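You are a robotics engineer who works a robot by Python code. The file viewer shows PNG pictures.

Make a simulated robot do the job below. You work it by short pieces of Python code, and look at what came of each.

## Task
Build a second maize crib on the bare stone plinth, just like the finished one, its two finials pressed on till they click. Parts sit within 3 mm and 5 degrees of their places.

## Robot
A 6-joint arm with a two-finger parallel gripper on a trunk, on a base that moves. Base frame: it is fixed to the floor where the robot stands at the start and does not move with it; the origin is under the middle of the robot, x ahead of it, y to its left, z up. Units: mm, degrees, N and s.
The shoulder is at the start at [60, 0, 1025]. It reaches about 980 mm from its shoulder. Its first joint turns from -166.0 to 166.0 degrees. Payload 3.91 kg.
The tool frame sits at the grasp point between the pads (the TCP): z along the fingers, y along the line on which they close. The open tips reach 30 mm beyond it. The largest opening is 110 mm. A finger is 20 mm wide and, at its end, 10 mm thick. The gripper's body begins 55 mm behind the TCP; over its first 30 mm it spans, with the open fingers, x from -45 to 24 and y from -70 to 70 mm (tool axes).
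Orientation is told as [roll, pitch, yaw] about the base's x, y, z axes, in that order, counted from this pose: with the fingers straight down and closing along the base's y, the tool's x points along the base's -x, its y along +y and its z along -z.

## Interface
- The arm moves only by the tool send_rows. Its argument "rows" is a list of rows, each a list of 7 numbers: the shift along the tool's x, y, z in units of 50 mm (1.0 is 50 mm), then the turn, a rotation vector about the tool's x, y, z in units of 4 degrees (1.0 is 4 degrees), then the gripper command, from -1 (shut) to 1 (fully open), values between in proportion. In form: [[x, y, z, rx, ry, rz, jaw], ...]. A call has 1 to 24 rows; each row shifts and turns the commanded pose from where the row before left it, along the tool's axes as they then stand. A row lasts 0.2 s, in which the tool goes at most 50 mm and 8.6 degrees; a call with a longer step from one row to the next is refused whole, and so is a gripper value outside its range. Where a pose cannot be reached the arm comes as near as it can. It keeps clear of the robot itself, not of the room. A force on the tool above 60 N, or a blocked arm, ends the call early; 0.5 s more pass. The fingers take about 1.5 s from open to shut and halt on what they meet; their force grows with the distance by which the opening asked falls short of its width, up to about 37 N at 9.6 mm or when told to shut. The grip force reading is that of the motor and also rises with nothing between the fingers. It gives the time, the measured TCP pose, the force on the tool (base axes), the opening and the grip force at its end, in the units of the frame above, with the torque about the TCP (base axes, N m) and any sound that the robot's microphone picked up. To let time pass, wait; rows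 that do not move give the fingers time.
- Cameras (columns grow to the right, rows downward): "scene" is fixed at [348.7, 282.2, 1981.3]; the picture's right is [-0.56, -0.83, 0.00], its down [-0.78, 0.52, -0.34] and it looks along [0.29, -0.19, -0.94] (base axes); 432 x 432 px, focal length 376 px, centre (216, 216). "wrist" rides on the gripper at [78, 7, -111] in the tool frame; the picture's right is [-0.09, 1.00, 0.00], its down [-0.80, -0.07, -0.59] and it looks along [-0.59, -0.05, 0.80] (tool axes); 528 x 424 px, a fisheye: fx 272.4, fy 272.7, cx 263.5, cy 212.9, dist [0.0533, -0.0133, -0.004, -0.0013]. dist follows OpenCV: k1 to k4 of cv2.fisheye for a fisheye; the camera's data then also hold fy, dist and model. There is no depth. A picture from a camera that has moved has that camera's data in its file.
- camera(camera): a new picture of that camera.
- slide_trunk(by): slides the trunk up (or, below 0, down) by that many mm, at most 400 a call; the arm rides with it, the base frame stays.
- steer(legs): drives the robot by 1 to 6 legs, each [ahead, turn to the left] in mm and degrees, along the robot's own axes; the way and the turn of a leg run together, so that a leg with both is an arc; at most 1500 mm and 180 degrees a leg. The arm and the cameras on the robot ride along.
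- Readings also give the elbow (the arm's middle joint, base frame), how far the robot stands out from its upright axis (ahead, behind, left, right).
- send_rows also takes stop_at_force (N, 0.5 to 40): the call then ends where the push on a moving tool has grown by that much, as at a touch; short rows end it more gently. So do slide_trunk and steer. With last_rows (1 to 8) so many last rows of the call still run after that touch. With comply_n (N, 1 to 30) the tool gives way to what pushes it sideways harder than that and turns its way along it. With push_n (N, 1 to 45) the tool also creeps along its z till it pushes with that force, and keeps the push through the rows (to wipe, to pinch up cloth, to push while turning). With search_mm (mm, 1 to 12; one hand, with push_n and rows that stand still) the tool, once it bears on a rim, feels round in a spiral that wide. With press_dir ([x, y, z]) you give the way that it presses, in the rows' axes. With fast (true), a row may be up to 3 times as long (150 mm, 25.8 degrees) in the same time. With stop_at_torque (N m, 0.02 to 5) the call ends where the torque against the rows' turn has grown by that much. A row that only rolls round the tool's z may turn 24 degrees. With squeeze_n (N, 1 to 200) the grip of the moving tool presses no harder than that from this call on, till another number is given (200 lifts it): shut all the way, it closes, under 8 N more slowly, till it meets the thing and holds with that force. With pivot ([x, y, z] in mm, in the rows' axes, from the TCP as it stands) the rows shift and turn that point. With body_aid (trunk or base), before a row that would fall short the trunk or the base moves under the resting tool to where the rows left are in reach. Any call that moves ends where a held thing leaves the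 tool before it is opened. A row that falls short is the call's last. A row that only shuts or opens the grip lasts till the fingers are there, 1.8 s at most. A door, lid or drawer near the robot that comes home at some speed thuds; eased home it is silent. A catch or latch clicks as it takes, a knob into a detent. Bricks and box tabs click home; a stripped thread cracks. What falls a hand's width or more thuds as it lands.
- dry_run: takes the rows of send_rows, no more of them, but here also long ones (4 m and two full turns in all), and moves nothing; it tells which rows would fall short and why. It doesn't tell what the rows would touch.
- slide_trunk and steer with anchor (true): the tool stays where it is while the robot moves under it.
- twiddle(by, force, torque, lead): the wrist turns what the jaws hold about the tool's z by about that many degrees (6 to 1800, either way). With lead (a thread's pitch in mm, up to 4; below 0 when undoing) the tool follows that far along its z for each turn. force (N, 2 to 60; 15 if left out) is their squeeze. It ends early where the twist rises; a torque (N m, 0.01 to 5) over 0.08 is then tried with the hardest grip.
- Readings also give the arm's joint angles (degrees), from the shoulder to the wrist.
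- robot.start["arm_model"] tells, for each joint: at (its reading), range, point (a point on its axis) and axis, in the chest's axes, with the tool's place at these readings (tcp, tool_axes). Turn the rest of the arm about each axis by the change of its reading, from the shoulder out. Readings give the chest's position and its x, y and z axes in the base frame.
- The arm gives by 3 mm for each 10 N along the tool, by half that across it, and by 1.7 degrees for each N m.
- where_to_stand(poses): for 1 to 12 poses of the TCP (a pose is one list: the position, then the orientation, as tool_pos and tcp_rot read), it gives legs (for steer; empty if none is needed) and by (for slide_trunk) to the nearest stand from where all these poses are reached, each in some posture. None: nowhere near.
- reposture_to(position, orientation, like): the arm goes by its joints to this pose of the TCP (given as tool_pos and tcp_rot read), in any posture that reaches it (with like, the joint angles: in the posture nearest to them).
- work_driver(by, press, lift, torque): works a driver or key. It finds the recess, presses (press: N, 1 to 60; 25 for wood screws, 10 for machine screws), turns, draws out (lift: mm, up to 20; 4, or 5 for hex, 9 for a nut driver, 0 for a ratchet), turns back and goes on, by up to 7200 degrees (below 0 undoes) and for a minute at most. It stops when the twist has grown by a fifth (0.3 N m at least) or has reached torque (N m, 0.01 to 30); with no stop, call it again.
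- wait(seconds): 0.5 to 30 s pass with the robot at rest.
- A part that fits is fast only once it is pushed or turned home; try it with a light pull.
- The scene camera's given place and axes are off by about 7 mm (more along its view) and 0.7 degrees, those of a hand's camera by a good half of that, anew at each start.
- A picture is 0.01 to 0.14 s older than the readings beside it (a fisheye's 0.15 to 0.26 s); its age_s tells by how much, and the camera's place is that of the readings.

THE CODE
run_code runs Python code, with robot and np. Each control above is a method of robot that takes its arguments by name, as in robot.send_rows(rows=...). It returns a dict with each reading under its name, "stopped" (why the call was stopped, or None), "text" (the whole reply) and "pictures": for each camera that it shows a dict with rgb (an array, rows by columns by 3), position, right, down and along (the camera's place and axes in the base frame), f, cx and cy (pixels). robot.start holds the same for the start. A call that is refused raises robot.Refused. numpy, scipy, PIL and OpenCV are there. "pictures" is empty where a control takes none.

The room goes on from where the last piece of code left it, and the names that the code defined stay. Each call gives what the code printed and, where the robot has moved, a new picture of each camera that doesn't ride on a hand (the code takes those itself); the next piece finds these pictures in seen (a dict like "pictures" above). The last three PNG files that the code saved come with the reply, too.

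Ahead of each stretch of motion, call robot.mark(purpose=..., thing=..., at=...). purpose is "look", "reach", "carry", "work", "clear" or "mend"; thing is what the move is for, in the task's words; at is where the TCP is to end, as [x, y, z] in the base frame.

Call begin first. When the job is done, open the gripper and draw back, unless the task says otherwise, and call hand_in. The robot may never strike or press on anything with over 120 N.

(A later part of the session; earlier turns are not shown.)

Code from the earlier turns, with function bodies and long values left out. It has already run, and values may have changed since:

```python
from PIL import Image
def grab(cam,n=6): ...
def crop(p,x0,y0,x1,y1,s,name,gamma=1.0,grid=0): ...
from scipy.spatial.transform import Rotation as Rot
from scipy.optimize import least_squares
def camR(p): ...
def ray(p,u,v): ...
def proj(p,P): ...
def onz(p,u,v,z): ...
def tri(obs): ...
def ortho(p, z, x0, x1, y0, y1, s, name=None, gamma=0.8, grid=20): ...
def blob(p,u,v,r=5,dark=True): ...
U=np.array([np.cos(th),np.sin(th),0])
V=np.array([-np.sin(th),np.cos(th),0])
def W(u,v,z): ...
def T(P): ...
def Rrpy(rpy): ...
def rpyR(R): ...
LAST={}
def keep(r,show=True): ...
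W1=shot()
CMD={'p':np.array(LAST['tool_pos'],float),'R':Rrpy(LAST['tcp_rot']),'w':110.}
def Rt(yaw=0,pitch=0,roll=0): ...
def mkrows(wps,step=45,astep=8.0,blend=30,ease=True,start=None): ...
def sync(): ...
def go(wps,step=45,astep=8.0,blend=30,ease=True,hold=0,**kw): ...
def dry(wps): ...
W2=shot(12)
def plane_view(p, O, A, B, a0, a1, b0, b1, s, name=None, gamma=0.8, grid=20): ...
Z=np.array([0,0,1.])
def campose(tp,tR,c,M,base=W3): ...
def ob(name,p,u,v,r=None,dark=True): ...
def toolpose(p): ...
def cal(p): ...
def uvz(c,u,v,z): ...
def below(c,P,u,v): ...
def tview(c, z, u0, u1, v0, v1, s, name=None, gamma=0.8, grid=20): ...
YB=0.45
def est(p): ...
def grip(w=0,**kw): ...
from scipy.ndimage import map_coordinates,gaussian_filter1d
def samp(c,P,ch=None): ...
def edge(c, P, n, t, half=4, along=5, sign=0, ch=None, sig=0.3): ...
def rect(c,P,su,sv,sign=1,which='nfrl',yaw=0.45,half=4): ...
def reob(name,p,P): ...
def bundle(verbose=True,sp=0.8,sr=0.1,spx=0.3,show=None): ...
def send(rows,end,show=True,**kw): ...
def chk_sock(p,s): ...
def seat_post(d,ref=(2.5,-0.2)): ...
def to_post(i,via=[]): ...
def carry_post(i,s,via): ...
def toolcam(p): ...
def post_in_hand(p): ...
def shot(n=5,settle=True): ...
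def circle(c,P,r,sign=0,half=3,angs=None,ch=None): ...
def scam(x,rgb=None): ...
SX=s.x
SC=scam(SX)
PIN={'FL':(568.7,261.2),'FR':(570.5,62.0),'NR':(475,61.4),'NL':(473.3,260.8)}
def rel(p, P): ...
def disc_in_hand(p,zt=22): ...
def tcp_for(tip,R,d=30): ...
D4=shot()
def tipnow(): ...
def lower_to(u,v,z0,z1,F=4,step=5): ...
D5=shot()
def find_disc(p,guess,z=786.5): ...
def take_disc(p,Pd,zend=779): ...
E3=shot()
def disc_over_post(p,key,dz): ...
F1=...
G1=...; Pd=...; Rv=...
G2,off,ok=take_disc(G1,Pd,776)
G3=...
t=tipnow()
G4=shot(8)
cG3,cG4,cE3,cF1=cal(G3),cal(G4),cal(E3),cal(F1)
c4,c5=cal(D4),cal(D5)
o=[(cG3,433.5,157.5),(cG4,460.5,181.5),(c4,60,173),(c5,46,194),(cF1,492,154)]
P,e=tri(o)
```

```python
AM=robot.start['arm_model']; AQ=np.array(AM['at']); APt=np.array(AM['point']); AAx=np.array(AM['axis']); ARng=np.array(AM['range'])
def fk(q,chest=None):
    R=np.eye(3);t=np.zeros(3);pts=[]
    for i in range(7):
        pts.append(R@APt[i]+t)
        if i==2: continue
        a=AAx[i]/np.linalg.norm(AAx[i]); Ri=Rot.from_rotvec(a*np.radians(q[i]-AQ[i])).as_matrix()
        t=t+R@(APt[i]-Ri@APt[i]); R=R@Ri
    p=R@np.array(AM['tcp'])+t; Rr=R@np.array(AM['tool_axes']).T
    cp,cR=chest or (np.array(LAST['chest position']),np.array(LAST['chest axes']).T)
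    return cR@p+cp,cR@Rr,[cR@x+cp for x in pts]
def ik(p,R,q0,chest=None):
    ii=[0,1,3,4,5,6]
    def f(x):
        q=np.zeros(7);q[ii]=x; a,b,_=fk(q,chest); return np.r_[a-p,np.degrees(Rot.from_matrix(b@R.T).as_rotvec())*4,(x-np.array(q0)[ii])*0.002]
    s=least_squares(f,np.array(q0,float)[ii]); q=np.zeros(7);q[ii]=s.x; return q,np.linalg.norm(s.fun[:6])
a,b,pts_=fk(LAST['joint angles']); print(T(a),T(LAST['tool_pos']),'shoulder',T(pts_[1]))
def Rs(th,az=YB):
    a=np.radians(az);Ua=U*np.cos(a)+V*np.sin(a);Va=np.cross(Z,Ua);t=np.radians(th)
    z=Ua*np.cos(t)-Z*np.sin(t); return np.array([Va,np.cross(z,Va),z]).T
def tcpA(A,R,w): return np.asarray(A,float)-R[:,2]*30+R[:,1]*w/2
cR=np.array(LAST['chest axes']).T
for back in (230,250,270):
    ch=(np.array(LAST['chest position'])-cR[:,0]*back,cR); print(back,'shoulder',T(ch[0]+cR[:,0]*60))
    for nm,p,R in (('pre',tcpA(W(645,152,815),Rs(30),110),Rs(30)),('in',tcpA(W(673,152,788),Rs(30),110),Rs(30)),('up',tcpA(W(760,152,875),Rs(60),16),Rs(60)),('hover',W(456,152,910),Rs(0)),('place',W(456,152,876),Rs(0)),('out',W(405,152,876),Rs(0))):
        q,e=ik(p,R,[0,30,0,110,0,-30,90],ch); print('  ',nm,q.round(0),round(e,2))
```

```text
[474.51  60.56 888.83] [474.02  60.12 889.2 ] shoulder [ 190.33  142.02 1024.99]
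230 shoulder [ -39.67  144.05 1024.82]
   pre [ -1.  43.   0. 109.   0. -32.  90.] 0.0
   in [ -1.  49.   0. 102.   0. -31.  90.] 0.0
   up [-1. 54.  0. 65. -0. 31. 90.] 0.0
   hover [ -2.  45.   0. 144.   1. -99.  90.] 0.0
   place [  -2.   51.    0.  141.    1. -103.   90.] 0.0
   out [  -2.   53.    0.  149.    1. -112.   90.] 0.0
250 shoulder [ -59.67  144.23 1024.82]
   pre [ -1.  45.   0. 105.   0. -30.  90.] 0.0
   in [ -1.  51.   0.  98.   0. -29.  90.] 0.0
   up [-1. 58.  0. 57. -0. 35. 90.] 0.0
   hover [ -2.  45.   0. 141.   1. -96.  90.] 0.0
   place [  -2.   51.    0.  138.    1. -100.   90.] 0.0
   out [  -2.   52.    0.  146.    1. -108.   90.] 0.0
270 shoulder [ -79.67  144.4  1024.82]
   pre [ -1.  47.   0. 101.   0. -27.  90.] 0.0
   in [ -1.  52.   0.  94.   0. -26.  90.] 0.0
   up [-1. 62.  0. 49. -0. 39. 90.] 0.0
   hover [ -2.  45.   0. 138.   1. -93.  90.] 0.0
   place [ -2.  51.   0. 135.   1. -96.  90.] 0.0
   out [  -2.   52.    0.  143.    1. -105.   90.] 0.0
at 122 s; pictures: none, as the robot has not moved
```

```python
t=tipnow()
robot.mark(purpose='clear',thing='slate disc',at=list(W(t[0],t[1]+20,955)))
grip(68,show=False)
go([(W(t[0],t[1],935),None,None),(W(t[0]+8,t[1]+30,960),None,90)],blend=15)
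def drive(legs,**kw):
    c0=np.array(LAST['chest position']);R0_=np.array(LAST['chest axes']).T
    r=keep(robot.steer(legs=legs,**kw)); print([l for l in r['text'].split('\n') if l.startswith(('robot x','chest','stopped','sound'))])
    p=shot(); tp,tR=toolpose(p); CMD['p']=tp; CMD['R']=tR
    a,b,pts_=fk(LAST['joint angles']); print('shoulder',T(pts_[1]),'tool',T(tp)); return p
robot.mark(purpose='reach',thing='crib floor',at=list(W(t[0]-247,t[1]+32,960)))
H0=drive([[-255,0]])
print(T(np.degrees(Rot.from_matrix(CMD['R']@Rv.T).as_rotvec())))
```

```text
t 123.8 cmd [481.9  90.1 960. ] read-cmd [ 0.62  2.75 -0.5 ] [-0.3 -0.1 -0.2] F [-0.29 -1.04 -0.2 ] M [-0.05  0.02 -0.01] w 90.1 gf 0.3 q [9.1, -1.0, 0.0, 141.3, -0.4, 39.6, 80.2] trunk 160.0
t 125.9 uvz [226.57  94.23 959.3 ] rot [0.1, -0.2, -107.7] F [0.4, 0.4, 0.5] M [0.01, 0.06, -0.01] w 90.1 gf 0.1 stop None
['robot x, y, heading: [-78.8, 174.8, -18.5]', 'chest position: [-75.2, 176.8, 1025.4]', 'chest axes: [[0.9483, -0.3173, -0.0011], [0.3173, 0.9483, 0.0], [0.0011, -0.0003, 1.0]]']
   est-cmd [-257.13    2.5     0.17] [-0.19 -0.07 -0.13]
shoulder [ -67.01  144.42 1023.99] tool [224.77  92.6  960.17]
[-0.19 -0.07 -0.13]
at 126 s; pictures: scene
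```

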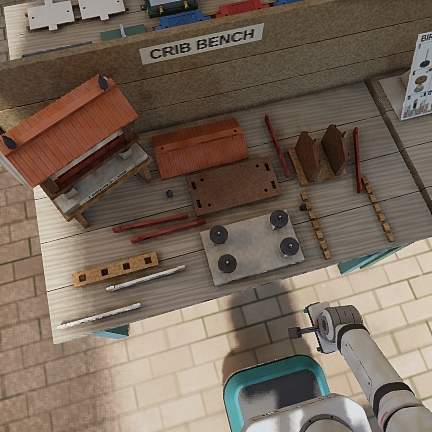

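```python
V0=149.5
wp=[(W(320,147.5,968),Rs(85),110),(tcpA(W(640,V0,816),Rs(30),110),Rs(30),110)]
rows,end=mkrows(wp,blend=25); print(robot.dry_run(rows=rows)['text'],len(rows))
robot.mark(purpose='reach',thing='crib floor',at=list(tcpA(W(673,V0,788),Rs(30),110)))
send(rows,end)
H1=shot(8)
crop(H1,0,0,528,300,3,'a.png',0.6,20)
```

```text
every row is in reach 12
t 129.3 cmd [641.52 149.51 878.63] read-cmd [ 0.83  1.26 -1.73] [ 0.2  -0.1   0.25] F [ 0.34 -1.05  0.3 ] M [ 0.01 -0.02  0.01] w 109.1 gf 0.1 q [-0.9, 45.3, 0.0, 104.1, -0.5, -29.4, 90.5] trunk 160.0
   est-cmd [ 0.84 -0.24 -0.93] [0.12 0.01 0.08]
at 130 s; pictures: scene, a.png
```

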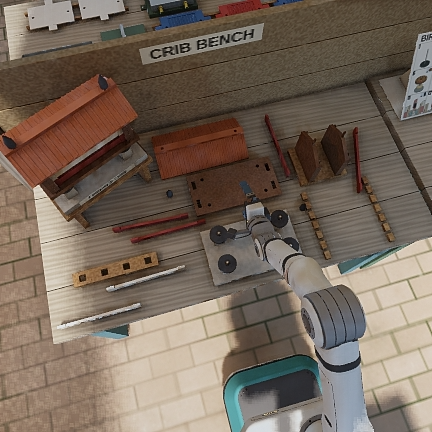

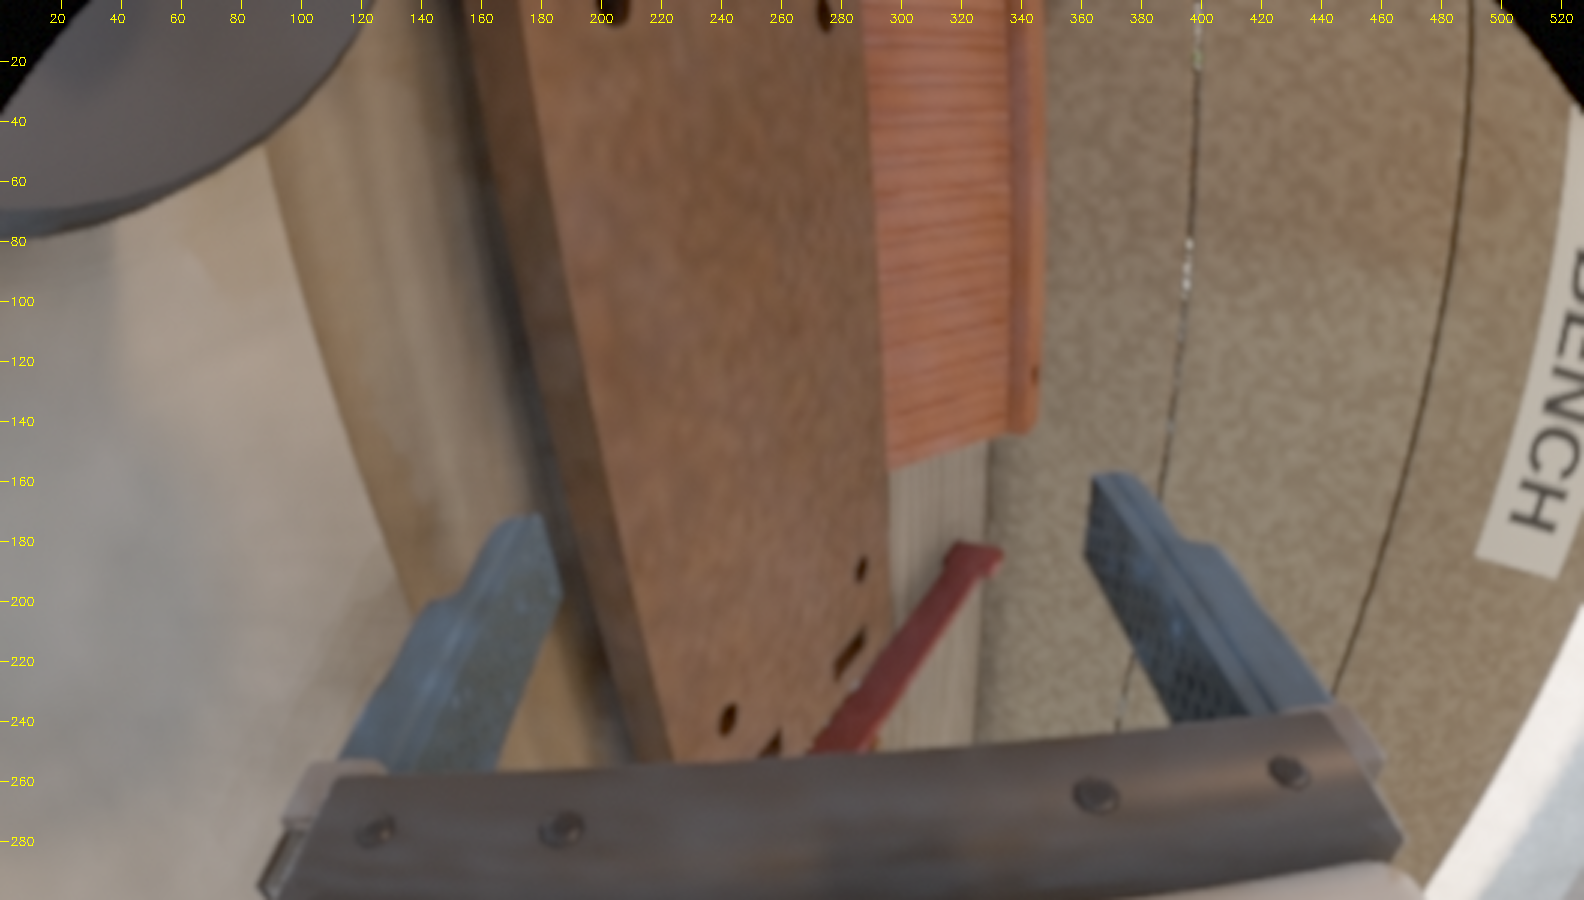

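```python
cH=cal(H1); print('cam',T(cH['position']),'A',T(cH['tp']+cH['tR']@[0,-54.55,30]))
for v in (220,190,160,120,90):
    ut=668+edge(cH,W(668,v,806),U,V,5,8,0,ch=[1,0,0]); zb=790+edge(cH,W(ut,v,790),Z,V,5,8,0,ch=[1,0,-1])
    up=611+edge(cH,W(611,v,801),U,V,5,8,0,ch=[-1,0,1.2]); uf=818+edge(cH,W(818,v,806),U,V,10,8,0,ch=[1,0,0])
    print(v,'top edge u',round(ut,1),'bottom z',round(zb,1),'plinth edge',round(up,1),'far edge',round(uf,1))
for z in (804,806,808): print(z,[uvz(cH,*blob(H1,*uv,r),z) for uv,r in (((242.3,239.5),6),((286.7,189.5),5))])
print(T(tri([(cH,*blob(H1,242.3,239.5,6)),(cG3,*blob(G3,466,124,7)),(cG4,*blob(G4,501,145,7))])[0]))
plane_view(cH,W(667.5,0,0),-V,Z,-260,-20,760,830,6,'a.png',0.5,10)
```

```text
cam [545.92 226.69 935.59] A [641.05 149.4  815.46]
220 top edge u 669.9 bottom z 789.7 plinth edge 613.3 far edge 821.6
190 top edge u 670.1 bottom z 789.6 plinth edge 613.5 far edge 822.1
160 top edge u 670.3 bottom z 789.9 plinth edge 613.8 far edge 821.9
120 top edge u 670.5 bottom z 790.1 plinth edge 610.4 far edge 822.1
90 top edge u 670.8 bottom z 790.5 plinth edge 609.7 far edge 823.5
804 [array([700.84,  52.2 , 804.  ]), array([799.64,  53.73, 804.  ])]
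806 [array([698.48,  54.85, 806.  ]), array([795.78,  56.36, 806.  ])]
808 [array([696.13,  57.5 , 808.  ]), array([791.92,  58.99, 808.  ])]
[694.81  57.4  807.12]
at 130 s; pictures: a.png
```

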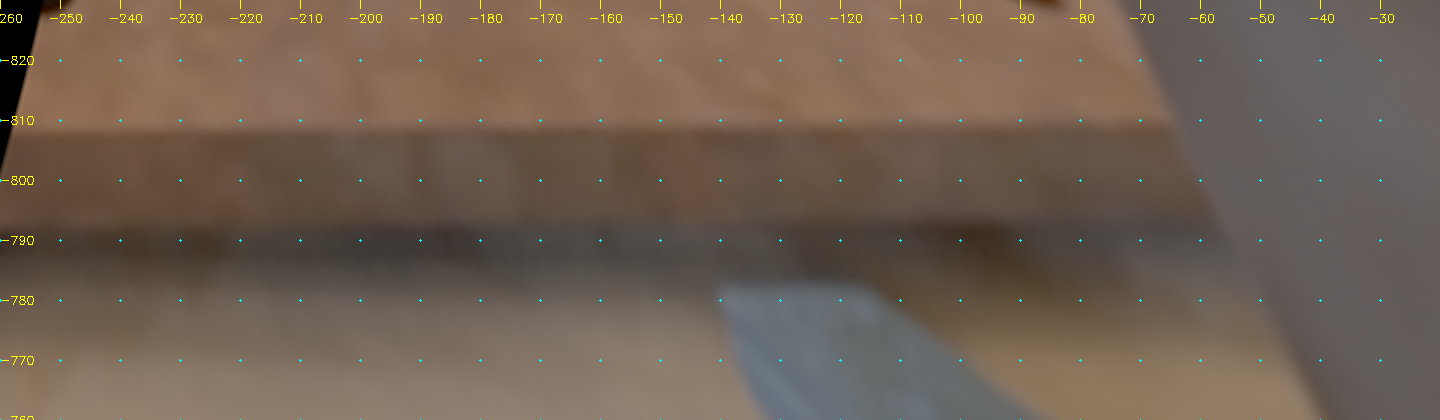

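```python
def Anow(w=None): return T(CMD['p']+CMD['R']@[0,-(CMD['w'] if w is None else w)/2,30])
def goA(pts,**kw): return go([(tcpA(W(u,V0,z),Rs(th),w),Rs(th),w) for u,z,th,w in pts],**kw)
goA([(654,797.7,30,110)],step=12,show=False)
goA([(672,787.3,30,110)],step=3,ease=False,stop_at_force=2.5)
print(Anow())
H2=shot(8); print(H2['F'])
cH2=cal(H2); print('A',T(cH2['tp']+cH2['tR']@[0,-54.55,30]))
crop(H2,100,100,300,280,6,'a.png',0.5,10)
for v in (220,190,160):
    ut=668+edge(cH2,W(668,v,807.6),U,V,5,8,0,ch=[1,0,0]); zb=791+edge(cH2,W(ut,v,791),Z,V,4,8,0,ch=[1,0,-1]); print(v,ut,zb)
```

```text
t 133.1 cmd [670.28 149.51 851.8 ] read-cmd [0.29 2.76 0.5 ] [ 0.1  -0.1   0.25] F [-0.1  -0.35  0.5 ] M [-0.04 -0.03 -0.02] w 109.0 gf 0.1 q [-1.0, 50.8, 0.0, 97.3, -0.2, -28.3, 90.3] trunk 160.0
    ["stopped in row 7: the force on the tool changed by as much as was asked; the commanded pose now lies on the row's line, as far along as the tool got"]
[668.76 149.5  789.17]
   est-cmd [0.97 1.68 0.35] [ 0.05 -0.11  0.16]
[0.5, -0.51, 1.06]
A [670.07 151.23 789.91]
220 668.8926114980994 791.2478763515787
190 669.1588986746292 791.3342422209181
160 669.3569381236734 790.9005796791552
at 134 s; pictures: scene, a.png
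```

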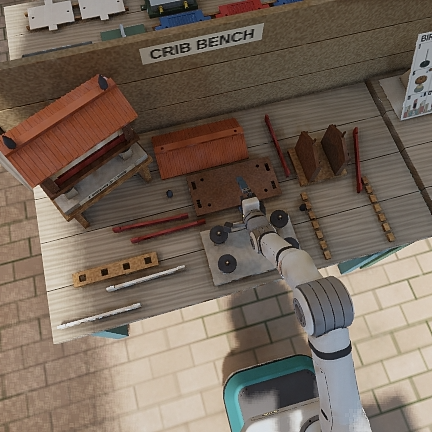

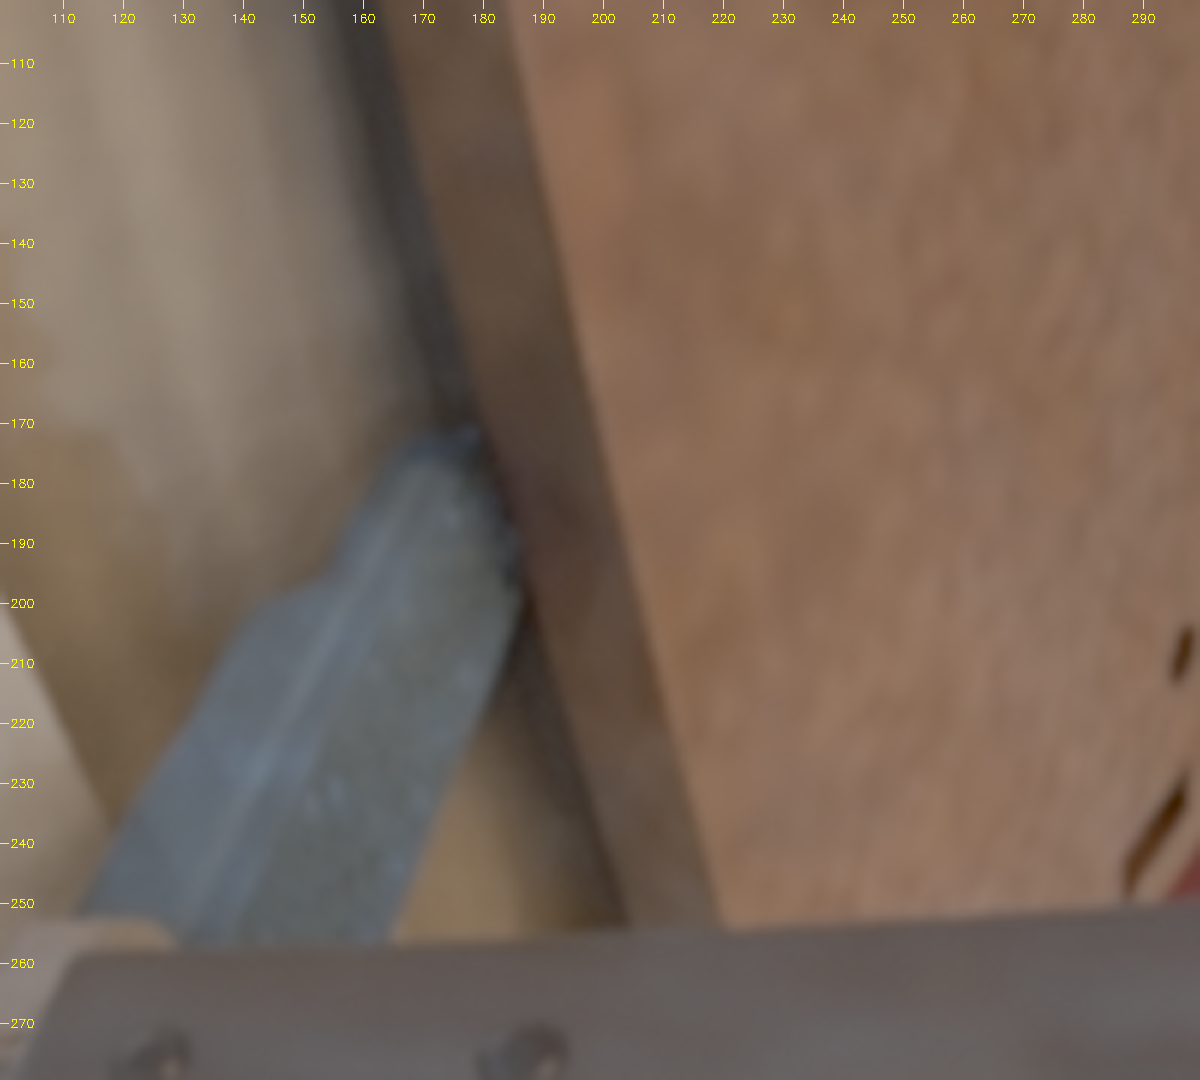

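```python
a=Anow()
robot.mark(purpose='work',thing='crib floor',at=list(tcpA(W(a[0]+5,V0,a[2]),Rs(30),110)))
goA([(a[0]+5.5,a[2]+0.1,30,110)],step=1.5,ease=False)
H3=shot(8); print(H3['F'])
def floor_edges(p,zt=807.6,u0=669,vs=(220,190,160)):
    c=cal(p); print('A',T(c['tp']+c['tR']@[0,-p['gw']/2,30]))
    for v in vs:
        ut=u0+edge(c,W(u0,v,zt),U,V,6,8,0,ch=[1,0,0]); zb=zt-16+edge(c,W(ut,v,zt-16),Z,V,4,8,0,ch=[1,0,-1]); uf=ut+150+edge(c,W(ut+150,v,zt),U,V,8,8,0,ch=[1,0,0]); print(v,round(ut,1),round(zb,1),'width',round(uf-ut,1))
floor_edges(H2);floor_edges(H3)
crop(H3,100,100,300,280,6,'a.png',0.5,10)
crop(H3,0,0,528,300,3,'b.png',0.6,20)
```

```text
t 134.8 cmd [675.78 149.51 851.9 ] read-cmd [ 0.67  2.46 -1.4 ] [-0.    0.2   0.15] F [-2.21  0.33  0.4 ] M [-0.01  0.16  0.  ] w 109.3 gf 1.0 q [-1.0, 51.2, 0.0, 96.2, -0.3, -27.3, 90.3] trunk 160.0
   est-cmd [ 1.27  1.63 -0.82] [0.14 0.21 0.1 ]
[-2.24, 1.29, 0.76]
A [670.1  151.23 789.95]
220 668.9 791.2 width 151.8
190 669.2 791.3 width 152.2
160 669.4 790.9 width 151.5
A [675.47 151.28 788.76]
220 669.0 791.4 width 150.4
190 669.2 791.5 width 150.3
160 669.4 791.8 width 149.9
at 135 s; pictures: scene, a.png, b.png
```

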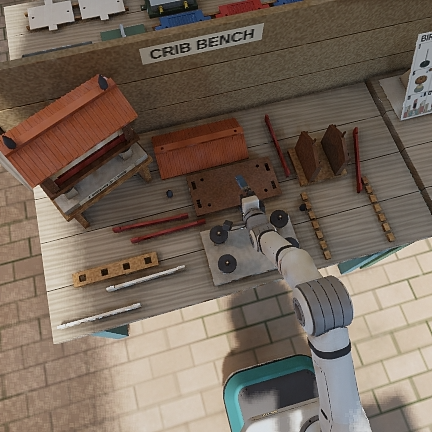

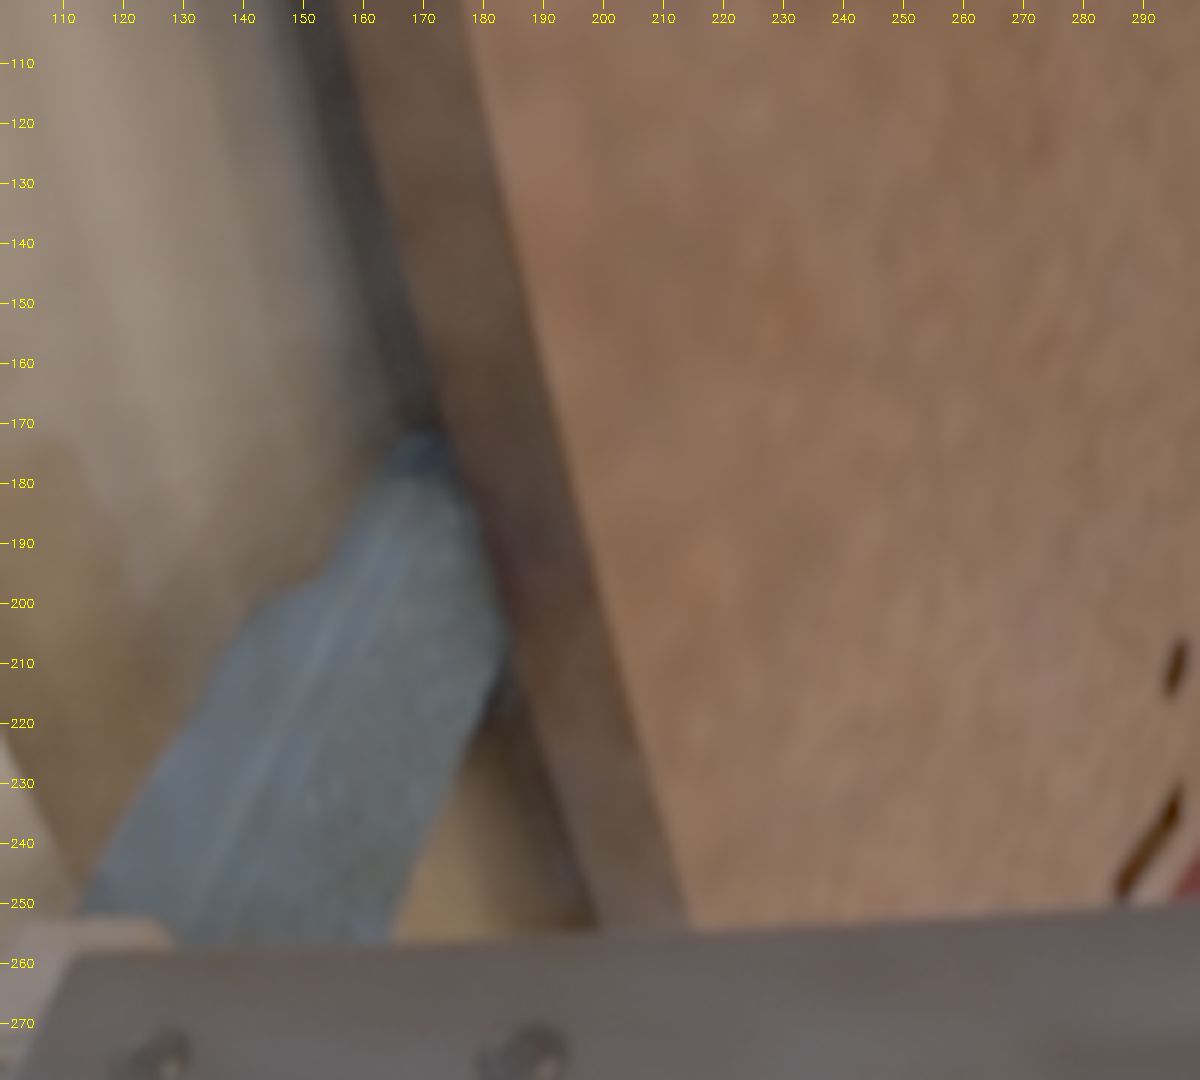

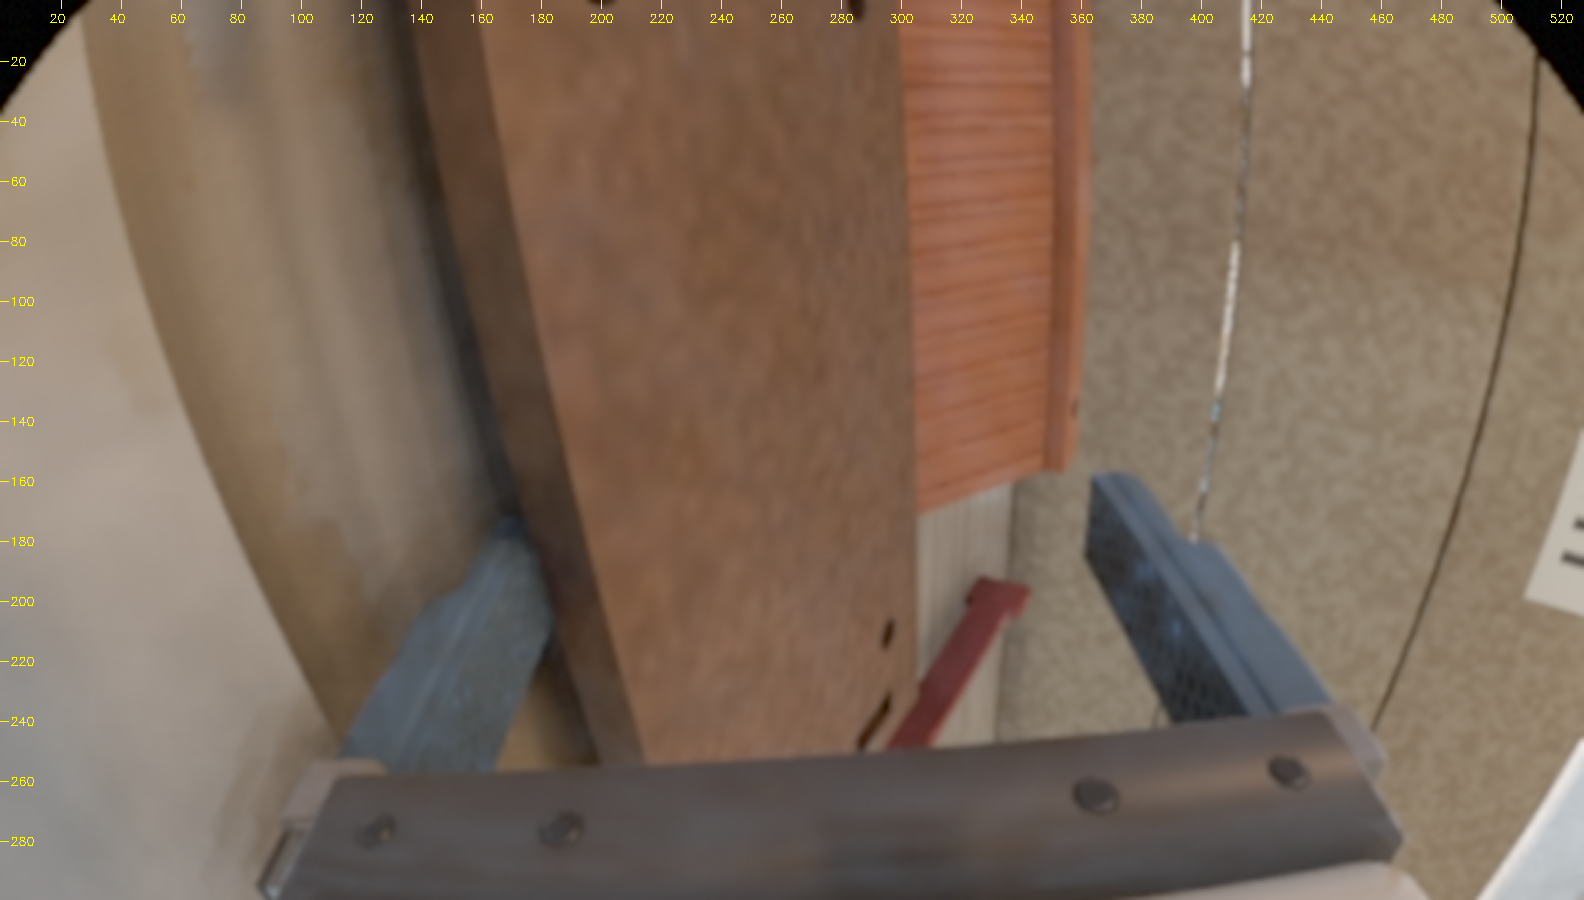

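```python
A0=Anow(); print(A0)
def retreat(h): return (150-np.sqrt(150**2-(h+12)**2))-0.48
goA([(A0[0]+retreat(h),A0[2]+h,30,110) for h in (6,14,22,30)],step=7,blend=0)
H4=shot(8); print(H4['F'],LAST['moment'])
crop(H4,0,0,528,300,3,'b.png',0.5,20)
```

```text
[674.26 149.5  789.27]
t 136.9 cmd [681.3  149.51 881.9 ] read-cmd [ 2.32  1.74 -1.  ] [0.1  0.1  0.15] F [-1.24 -0.72 -2.6 ] M [0.01 0.   0.02] w 109.5 gf 0.6 q [-0.9, 48.6, 0.0, 95.5, -0.4, -24.1, 90.4] trunk 160.0
   est-cmd [ 2.56  0.84 -1.45] [0.08 0.05 0.11]
[-0.28, 0.28, -1.83] [-0.03, 0.04, 0.0]
at 137 s; pictures: scene, b.png
```

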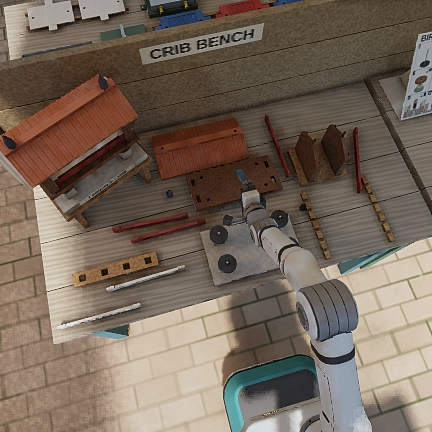

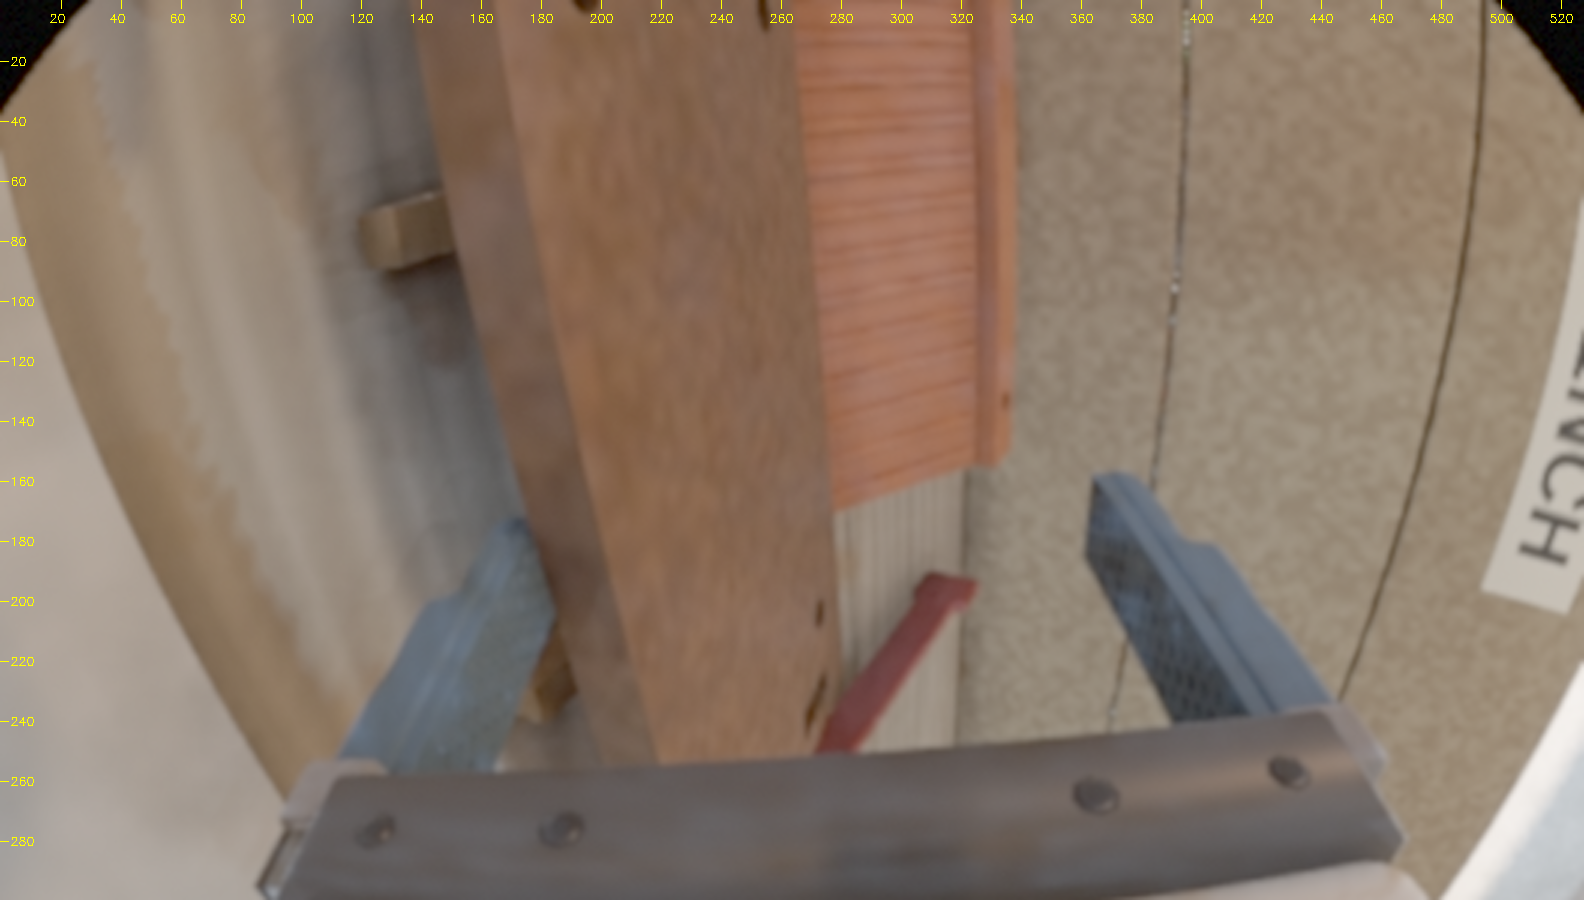

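```python
cH4=cal(H4); print(uvz(cH4,133,89,792),uvz(cH4,133,65,792),uvz(cH4,181,240,792))
A1=Anow()
def ret2(h,L=135): return L-np.sqrt(L*L-h*h)
pts=[(A1[0]+ret2(h)-ret2(30)+6*(h-30)/32,A1[2]+h-30,30-4*(h-30)/32,110) for h in (38,46,54,62)]
goA(pts,step=7,blend=0)
H5=shot(8); print(H5['F'],LAST['moment'])
crop(H5,0,0,528,300,3,'b.png',0.5,20)
```

```text
[682.9  211.31 792.  ] [686.69 225.24 792.  ] [685.09  92.89 792.  ]
t 139.1 cmd [694.63 149.48 913.86] read-cmd [ 0.97  1.78 -0.46] [ 0.   -0.2   0.15] F [-0.83 -0.37 -0.2 ] M [-0.   -0.02  0.02] w 109.2 gf 0.0 q [-1.0, 47.1, 0.0, 94.5, 0.0, -25.8, 89.9] trunk 160.0
   est-cmd [ 1.12  1.73 -0.13] [-0.08 -0.16  0.12]
[-0.37, 0.1, 0.49] [0.0, -0.01, -0.01]
at 140 s; pictures: scene, b.png
```

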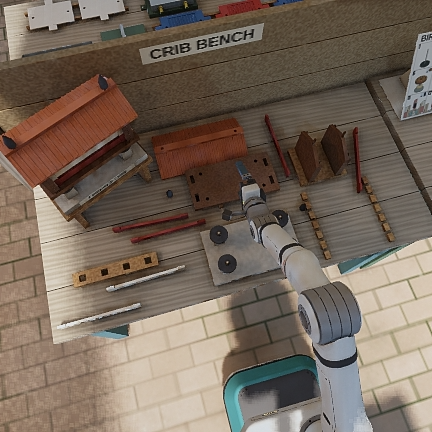

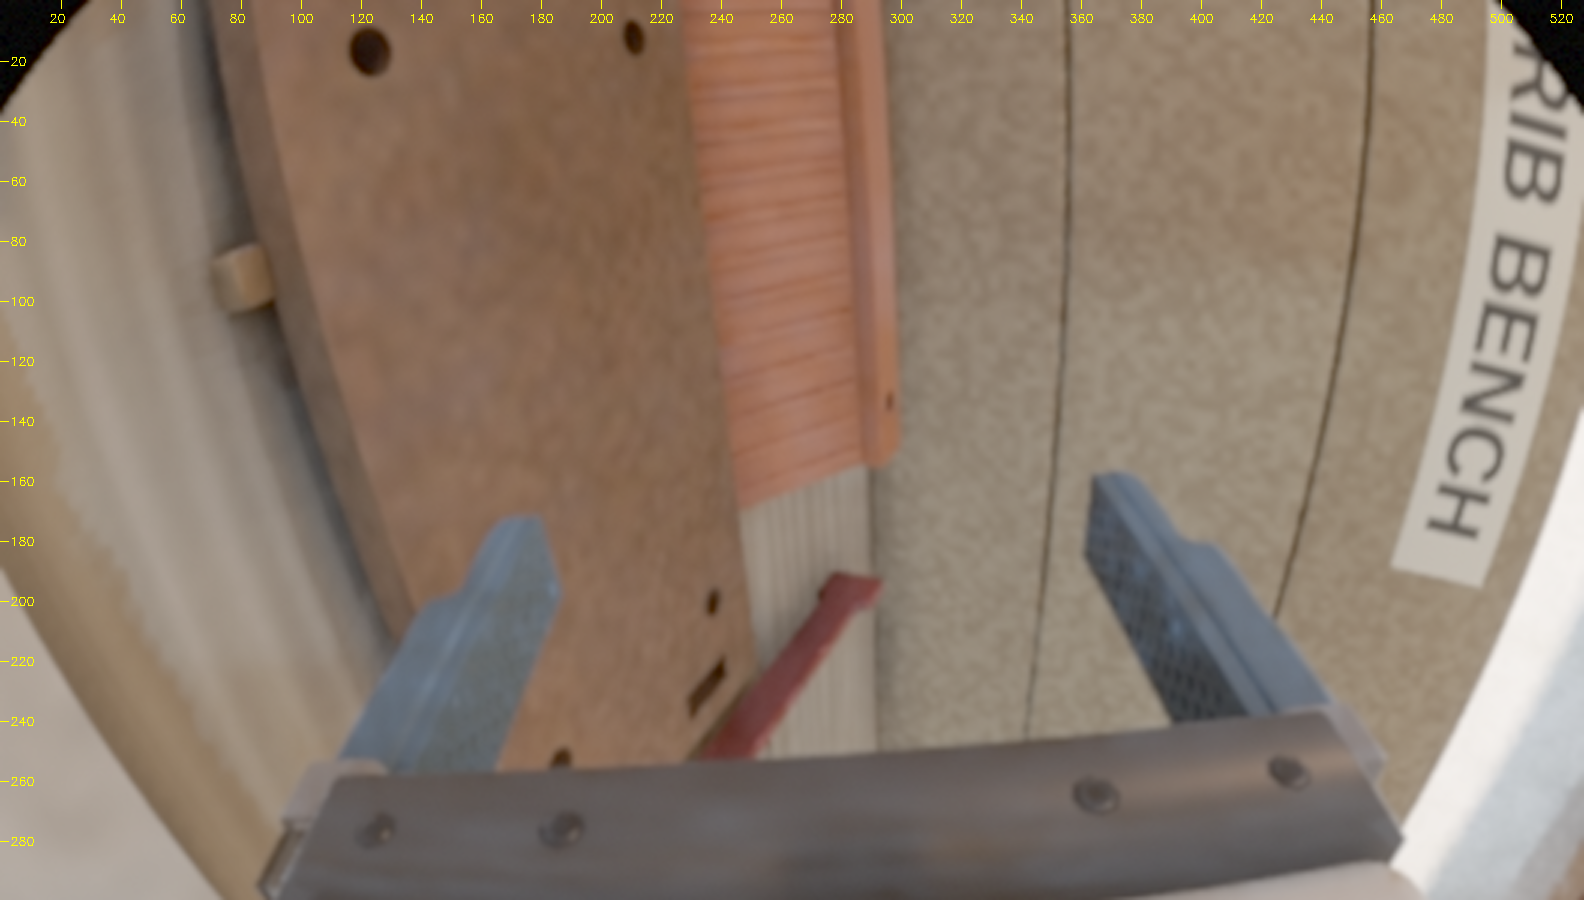

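```python
cH5=cal(H5); print('cam',T(cH5['position']))
hs5=[uvz(cH5,*blob(H5,u,v,r),807.6) for u,v,r in ((123,17,11),(211,12.5,8),(237,200.5,6))]; print(hs5)
floor_edges(H5,807.6,684,(240,220,190))
S1=grab('scene',10); SC1=scam(SX,S1['rgb'])
a=tview(SC,807.6,620,1040,-100,420,1.6,None,0.7,20);b=tview(SC1,807.6,620,1040,-100,420,1.6,None,0.7,20)
Image.fromarray(np.hstack([a,b])).save('a.png')
for nm,c,uv in (('H3',cal(H3),(358,137)),('H4',cH4,(335,133.5)),('H5',cH5,(296,134))): print(nm,'roof hole',uvz(c,*uv,862))
print('roof hole',T(tri([(cal(H1),344.5,125),(SC,234.6,130.3),(cH5,296,134)])[0]),'left hole',T(tri([(cal(W2),100.5,27.7),(SC,161.6,148)])[0]))
print('eave corner',T(tri([(SC,247.7,157.5),(cal(W1),187.5,237)])[0]),T(tri([(SC,161.5,179),(cal(W1),330,224.5),(cE3,486,194)])[0]))
print('batten',uvz(cH5,77,104,792),uvz(cH5,75,85,792),'H4',uvz(cH4,133,89,792))
crop(H5,40,40,140,140,8,'b.png',0.5,10)
```

```text
cam [595.32 228.71 964.23]
[array([718.44, 259.28, 807.6 ]), array([815.45, 258.91, 807.6 ]), array([814.06,  57.61, 807.6 ])]
A [698.95 151.15 851.51]
240 682.2 792.1 width 157.3
220 680.0 794.7 width 154.8
190 682.0 791.5 width 157.2
H3 roof hole [814.39 141.97 862.  ]
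H4 roof hole [848.79 131.06 862.  ]
H5 roof hole [868.13 124.11 862.  ]
roof hole [928.7  100.5  838.63] left hole [919.97 366.52 849.67]
eave corner [838.85  73.87 786.77] [837.25 391.49 781.57]
batten [679.79 212.29 792.  ] [682.16 224.22 792.  ] H4 [682.9  211.31 792.  ]
at 140 s; pictures: a.png, b.png
```

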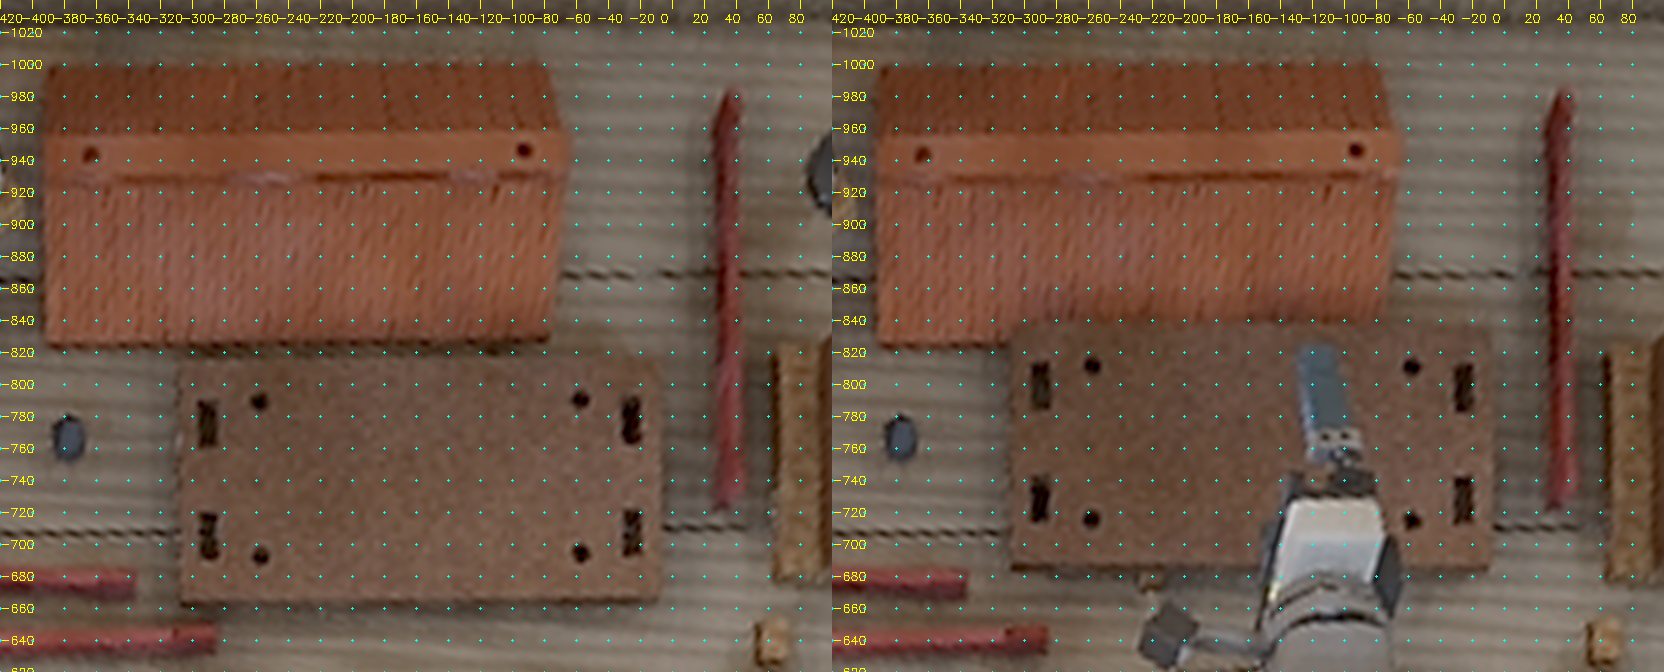

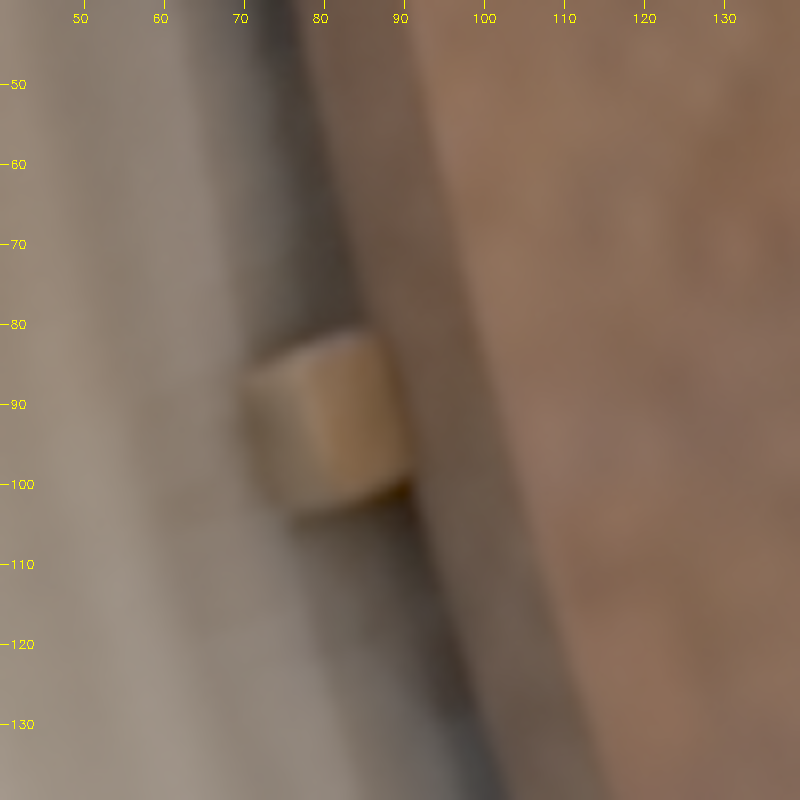

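```python
robot.mark(purpose='mend',thing='crib floor',at=list(tcpA(W(697,V0,790),Rs(22),110)))
goA([(670,815,22,110),(675,797.5,22,110)],step=20,blend=6)
goA([(692,789.2,22,110)],step=3,ease=False,stop_at_force=2.5)
print(Anow())
H6=shot(8); print(H6['F'])
floor_edges(H6,808,691)
crop(H6,100,100,300,280,5,'a.png',0.5,10)
```

```text
t 141.2 cmd [667.79 149.44 859.73] read-cmd [ 0.78  2.49 -2.13] [ 0.   -0.1   0.15] F [-0.07 -0.76 -0.8 ] M [-0.    0.01  0.01] w 109.2 gf 0.0 q [-1.0, 51.7, 0.0, 100.0, -0.1, -39.9, 90.0] trunk 160.0
t 143.4 cmd [685.55 149.44 851.06] read-cmd [0.7  2.14 1.44] [ 0.   -0.1   0.15] F [-0.44 -0.25  1.7 ] M [-0.01  0.03  0.01] w 109.1 gf 0.1 q [-1.0, 53.9, 0.0, 96.1, -0.1, -38.1, 90.0] trunk 160.0
    ["stopped in row 7: the force on the tool changed by as much as was asked; the commanded pose now lies on the row's line, as far along as the tool got"]
[692.76 149.5  788.83]
   est-cmd [0.32 1.45 1.55] [ 0.   -0.11  0.12]
[-0.25, 0.25, 1.57]
A [693.36 150.96 790.81]
220 692.8 791.6 width 152.6
190 692.6 791.4 width 152.4
160 692.4 791.8 width 152.7
at 144 s; pictures: scene, a.png
```

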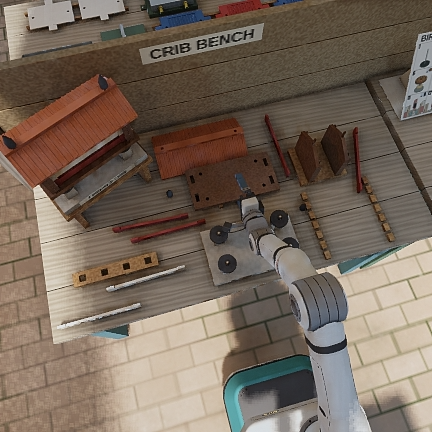

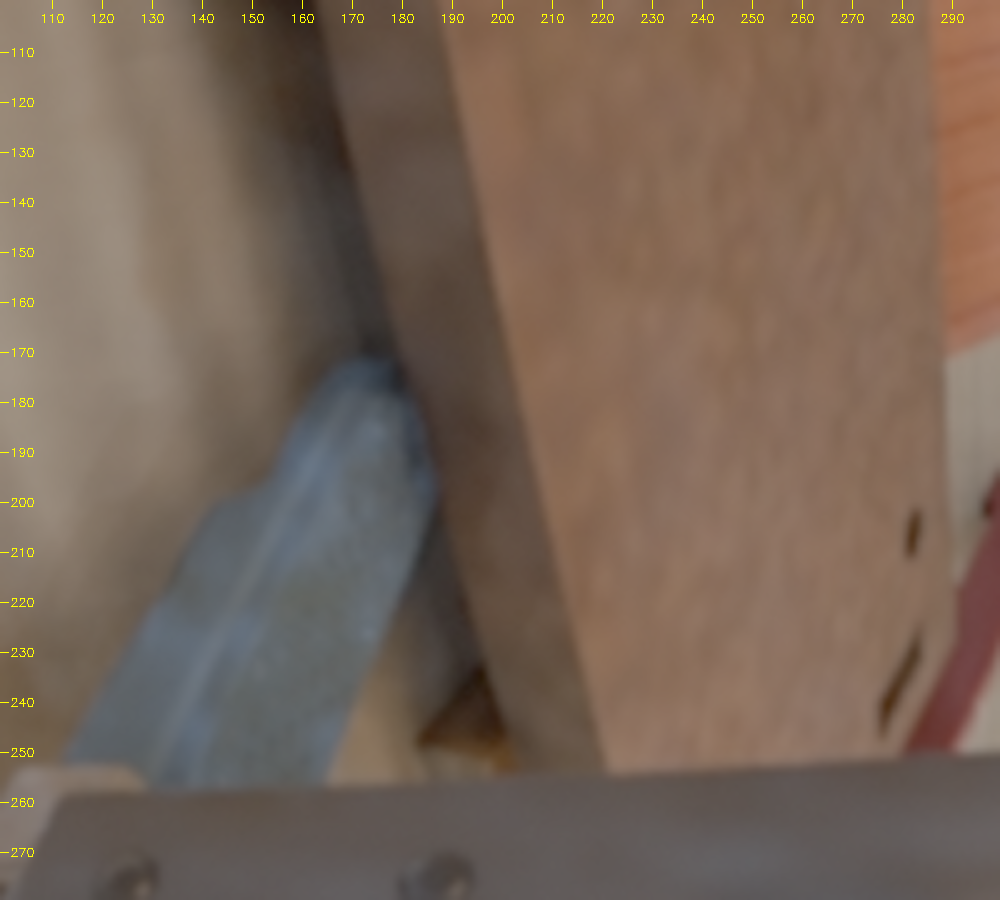

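```python
a=Anow()
goA([(a[0]+6,a[2]+0.7,22,110),(a[0]+15,a[2]+3.5,20.5,110)],step=2.5,ease=False,blend=0)
H7=shot(8); print(H7['F'],LAST['moment'])
def engagement(p):
    # where the floor's lower edge crosses the lower pad's plane, in mm from the fingertip
    q=toolcam(p); X,Y,Zt=np.eye(3); out=[]
    for x in (-6,0,6):
        a=np.arange(-25,34,0.2); P=np.array([x,-p['gw']/2,0])+a[:,None]*Zt
        g=gaussian_filter1d(samp(q,P,[1,0,-1]),3); out.append(30-a[np.argmax(np.gradient(g))])
    return np.array(out)
print([engagement(p) for p in (H3,H4,H7)])
crop(H7,0,0,528,300,3,'a.png',0.5,20)
for p in (H6,H7):
    c=cal(p); print('roof ridge hole',uvz(c,*((341,140) if p is H6 else (0,0)),845) if False else '', 'far edge',[round(842+edge(c,W(842,v,809),U,V,12,8,0,ch=[1,-1,0]),1) for v in (220,160)])
```

```text
t 145.6 cmd [698.92 149.43 854.35] read-cmd [0.41 1.04 0.95] [-0.    0.2   0.15] F [-0.01 -0.95 -0.6 ] M [0.   0.02 0.01] w 109.2 gf 1.0 q [-1.0, 55.0, 0.0, 93.6, -0.1, -37.9, 90.0] trunk 160.0
   est-cmd [ 0.49  1.73 -0.12] [-0.05  0.17  0.11]
[-1.19, 0.1, -1.18] [-0.01, 0.05, 0.02]
[array([8.6, 7.2, 7.4]), array([7. , 4.8, 6.4]), array([10.6, 11.2, 10.4])]
roof ridge hole  far edge [np.float64(842.6), np.float64(842.0)]
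roof ridge hole  far edge [np.float64(843.6), np.float64(844.0)]
at 146 s; pictures: scene, a.png
```

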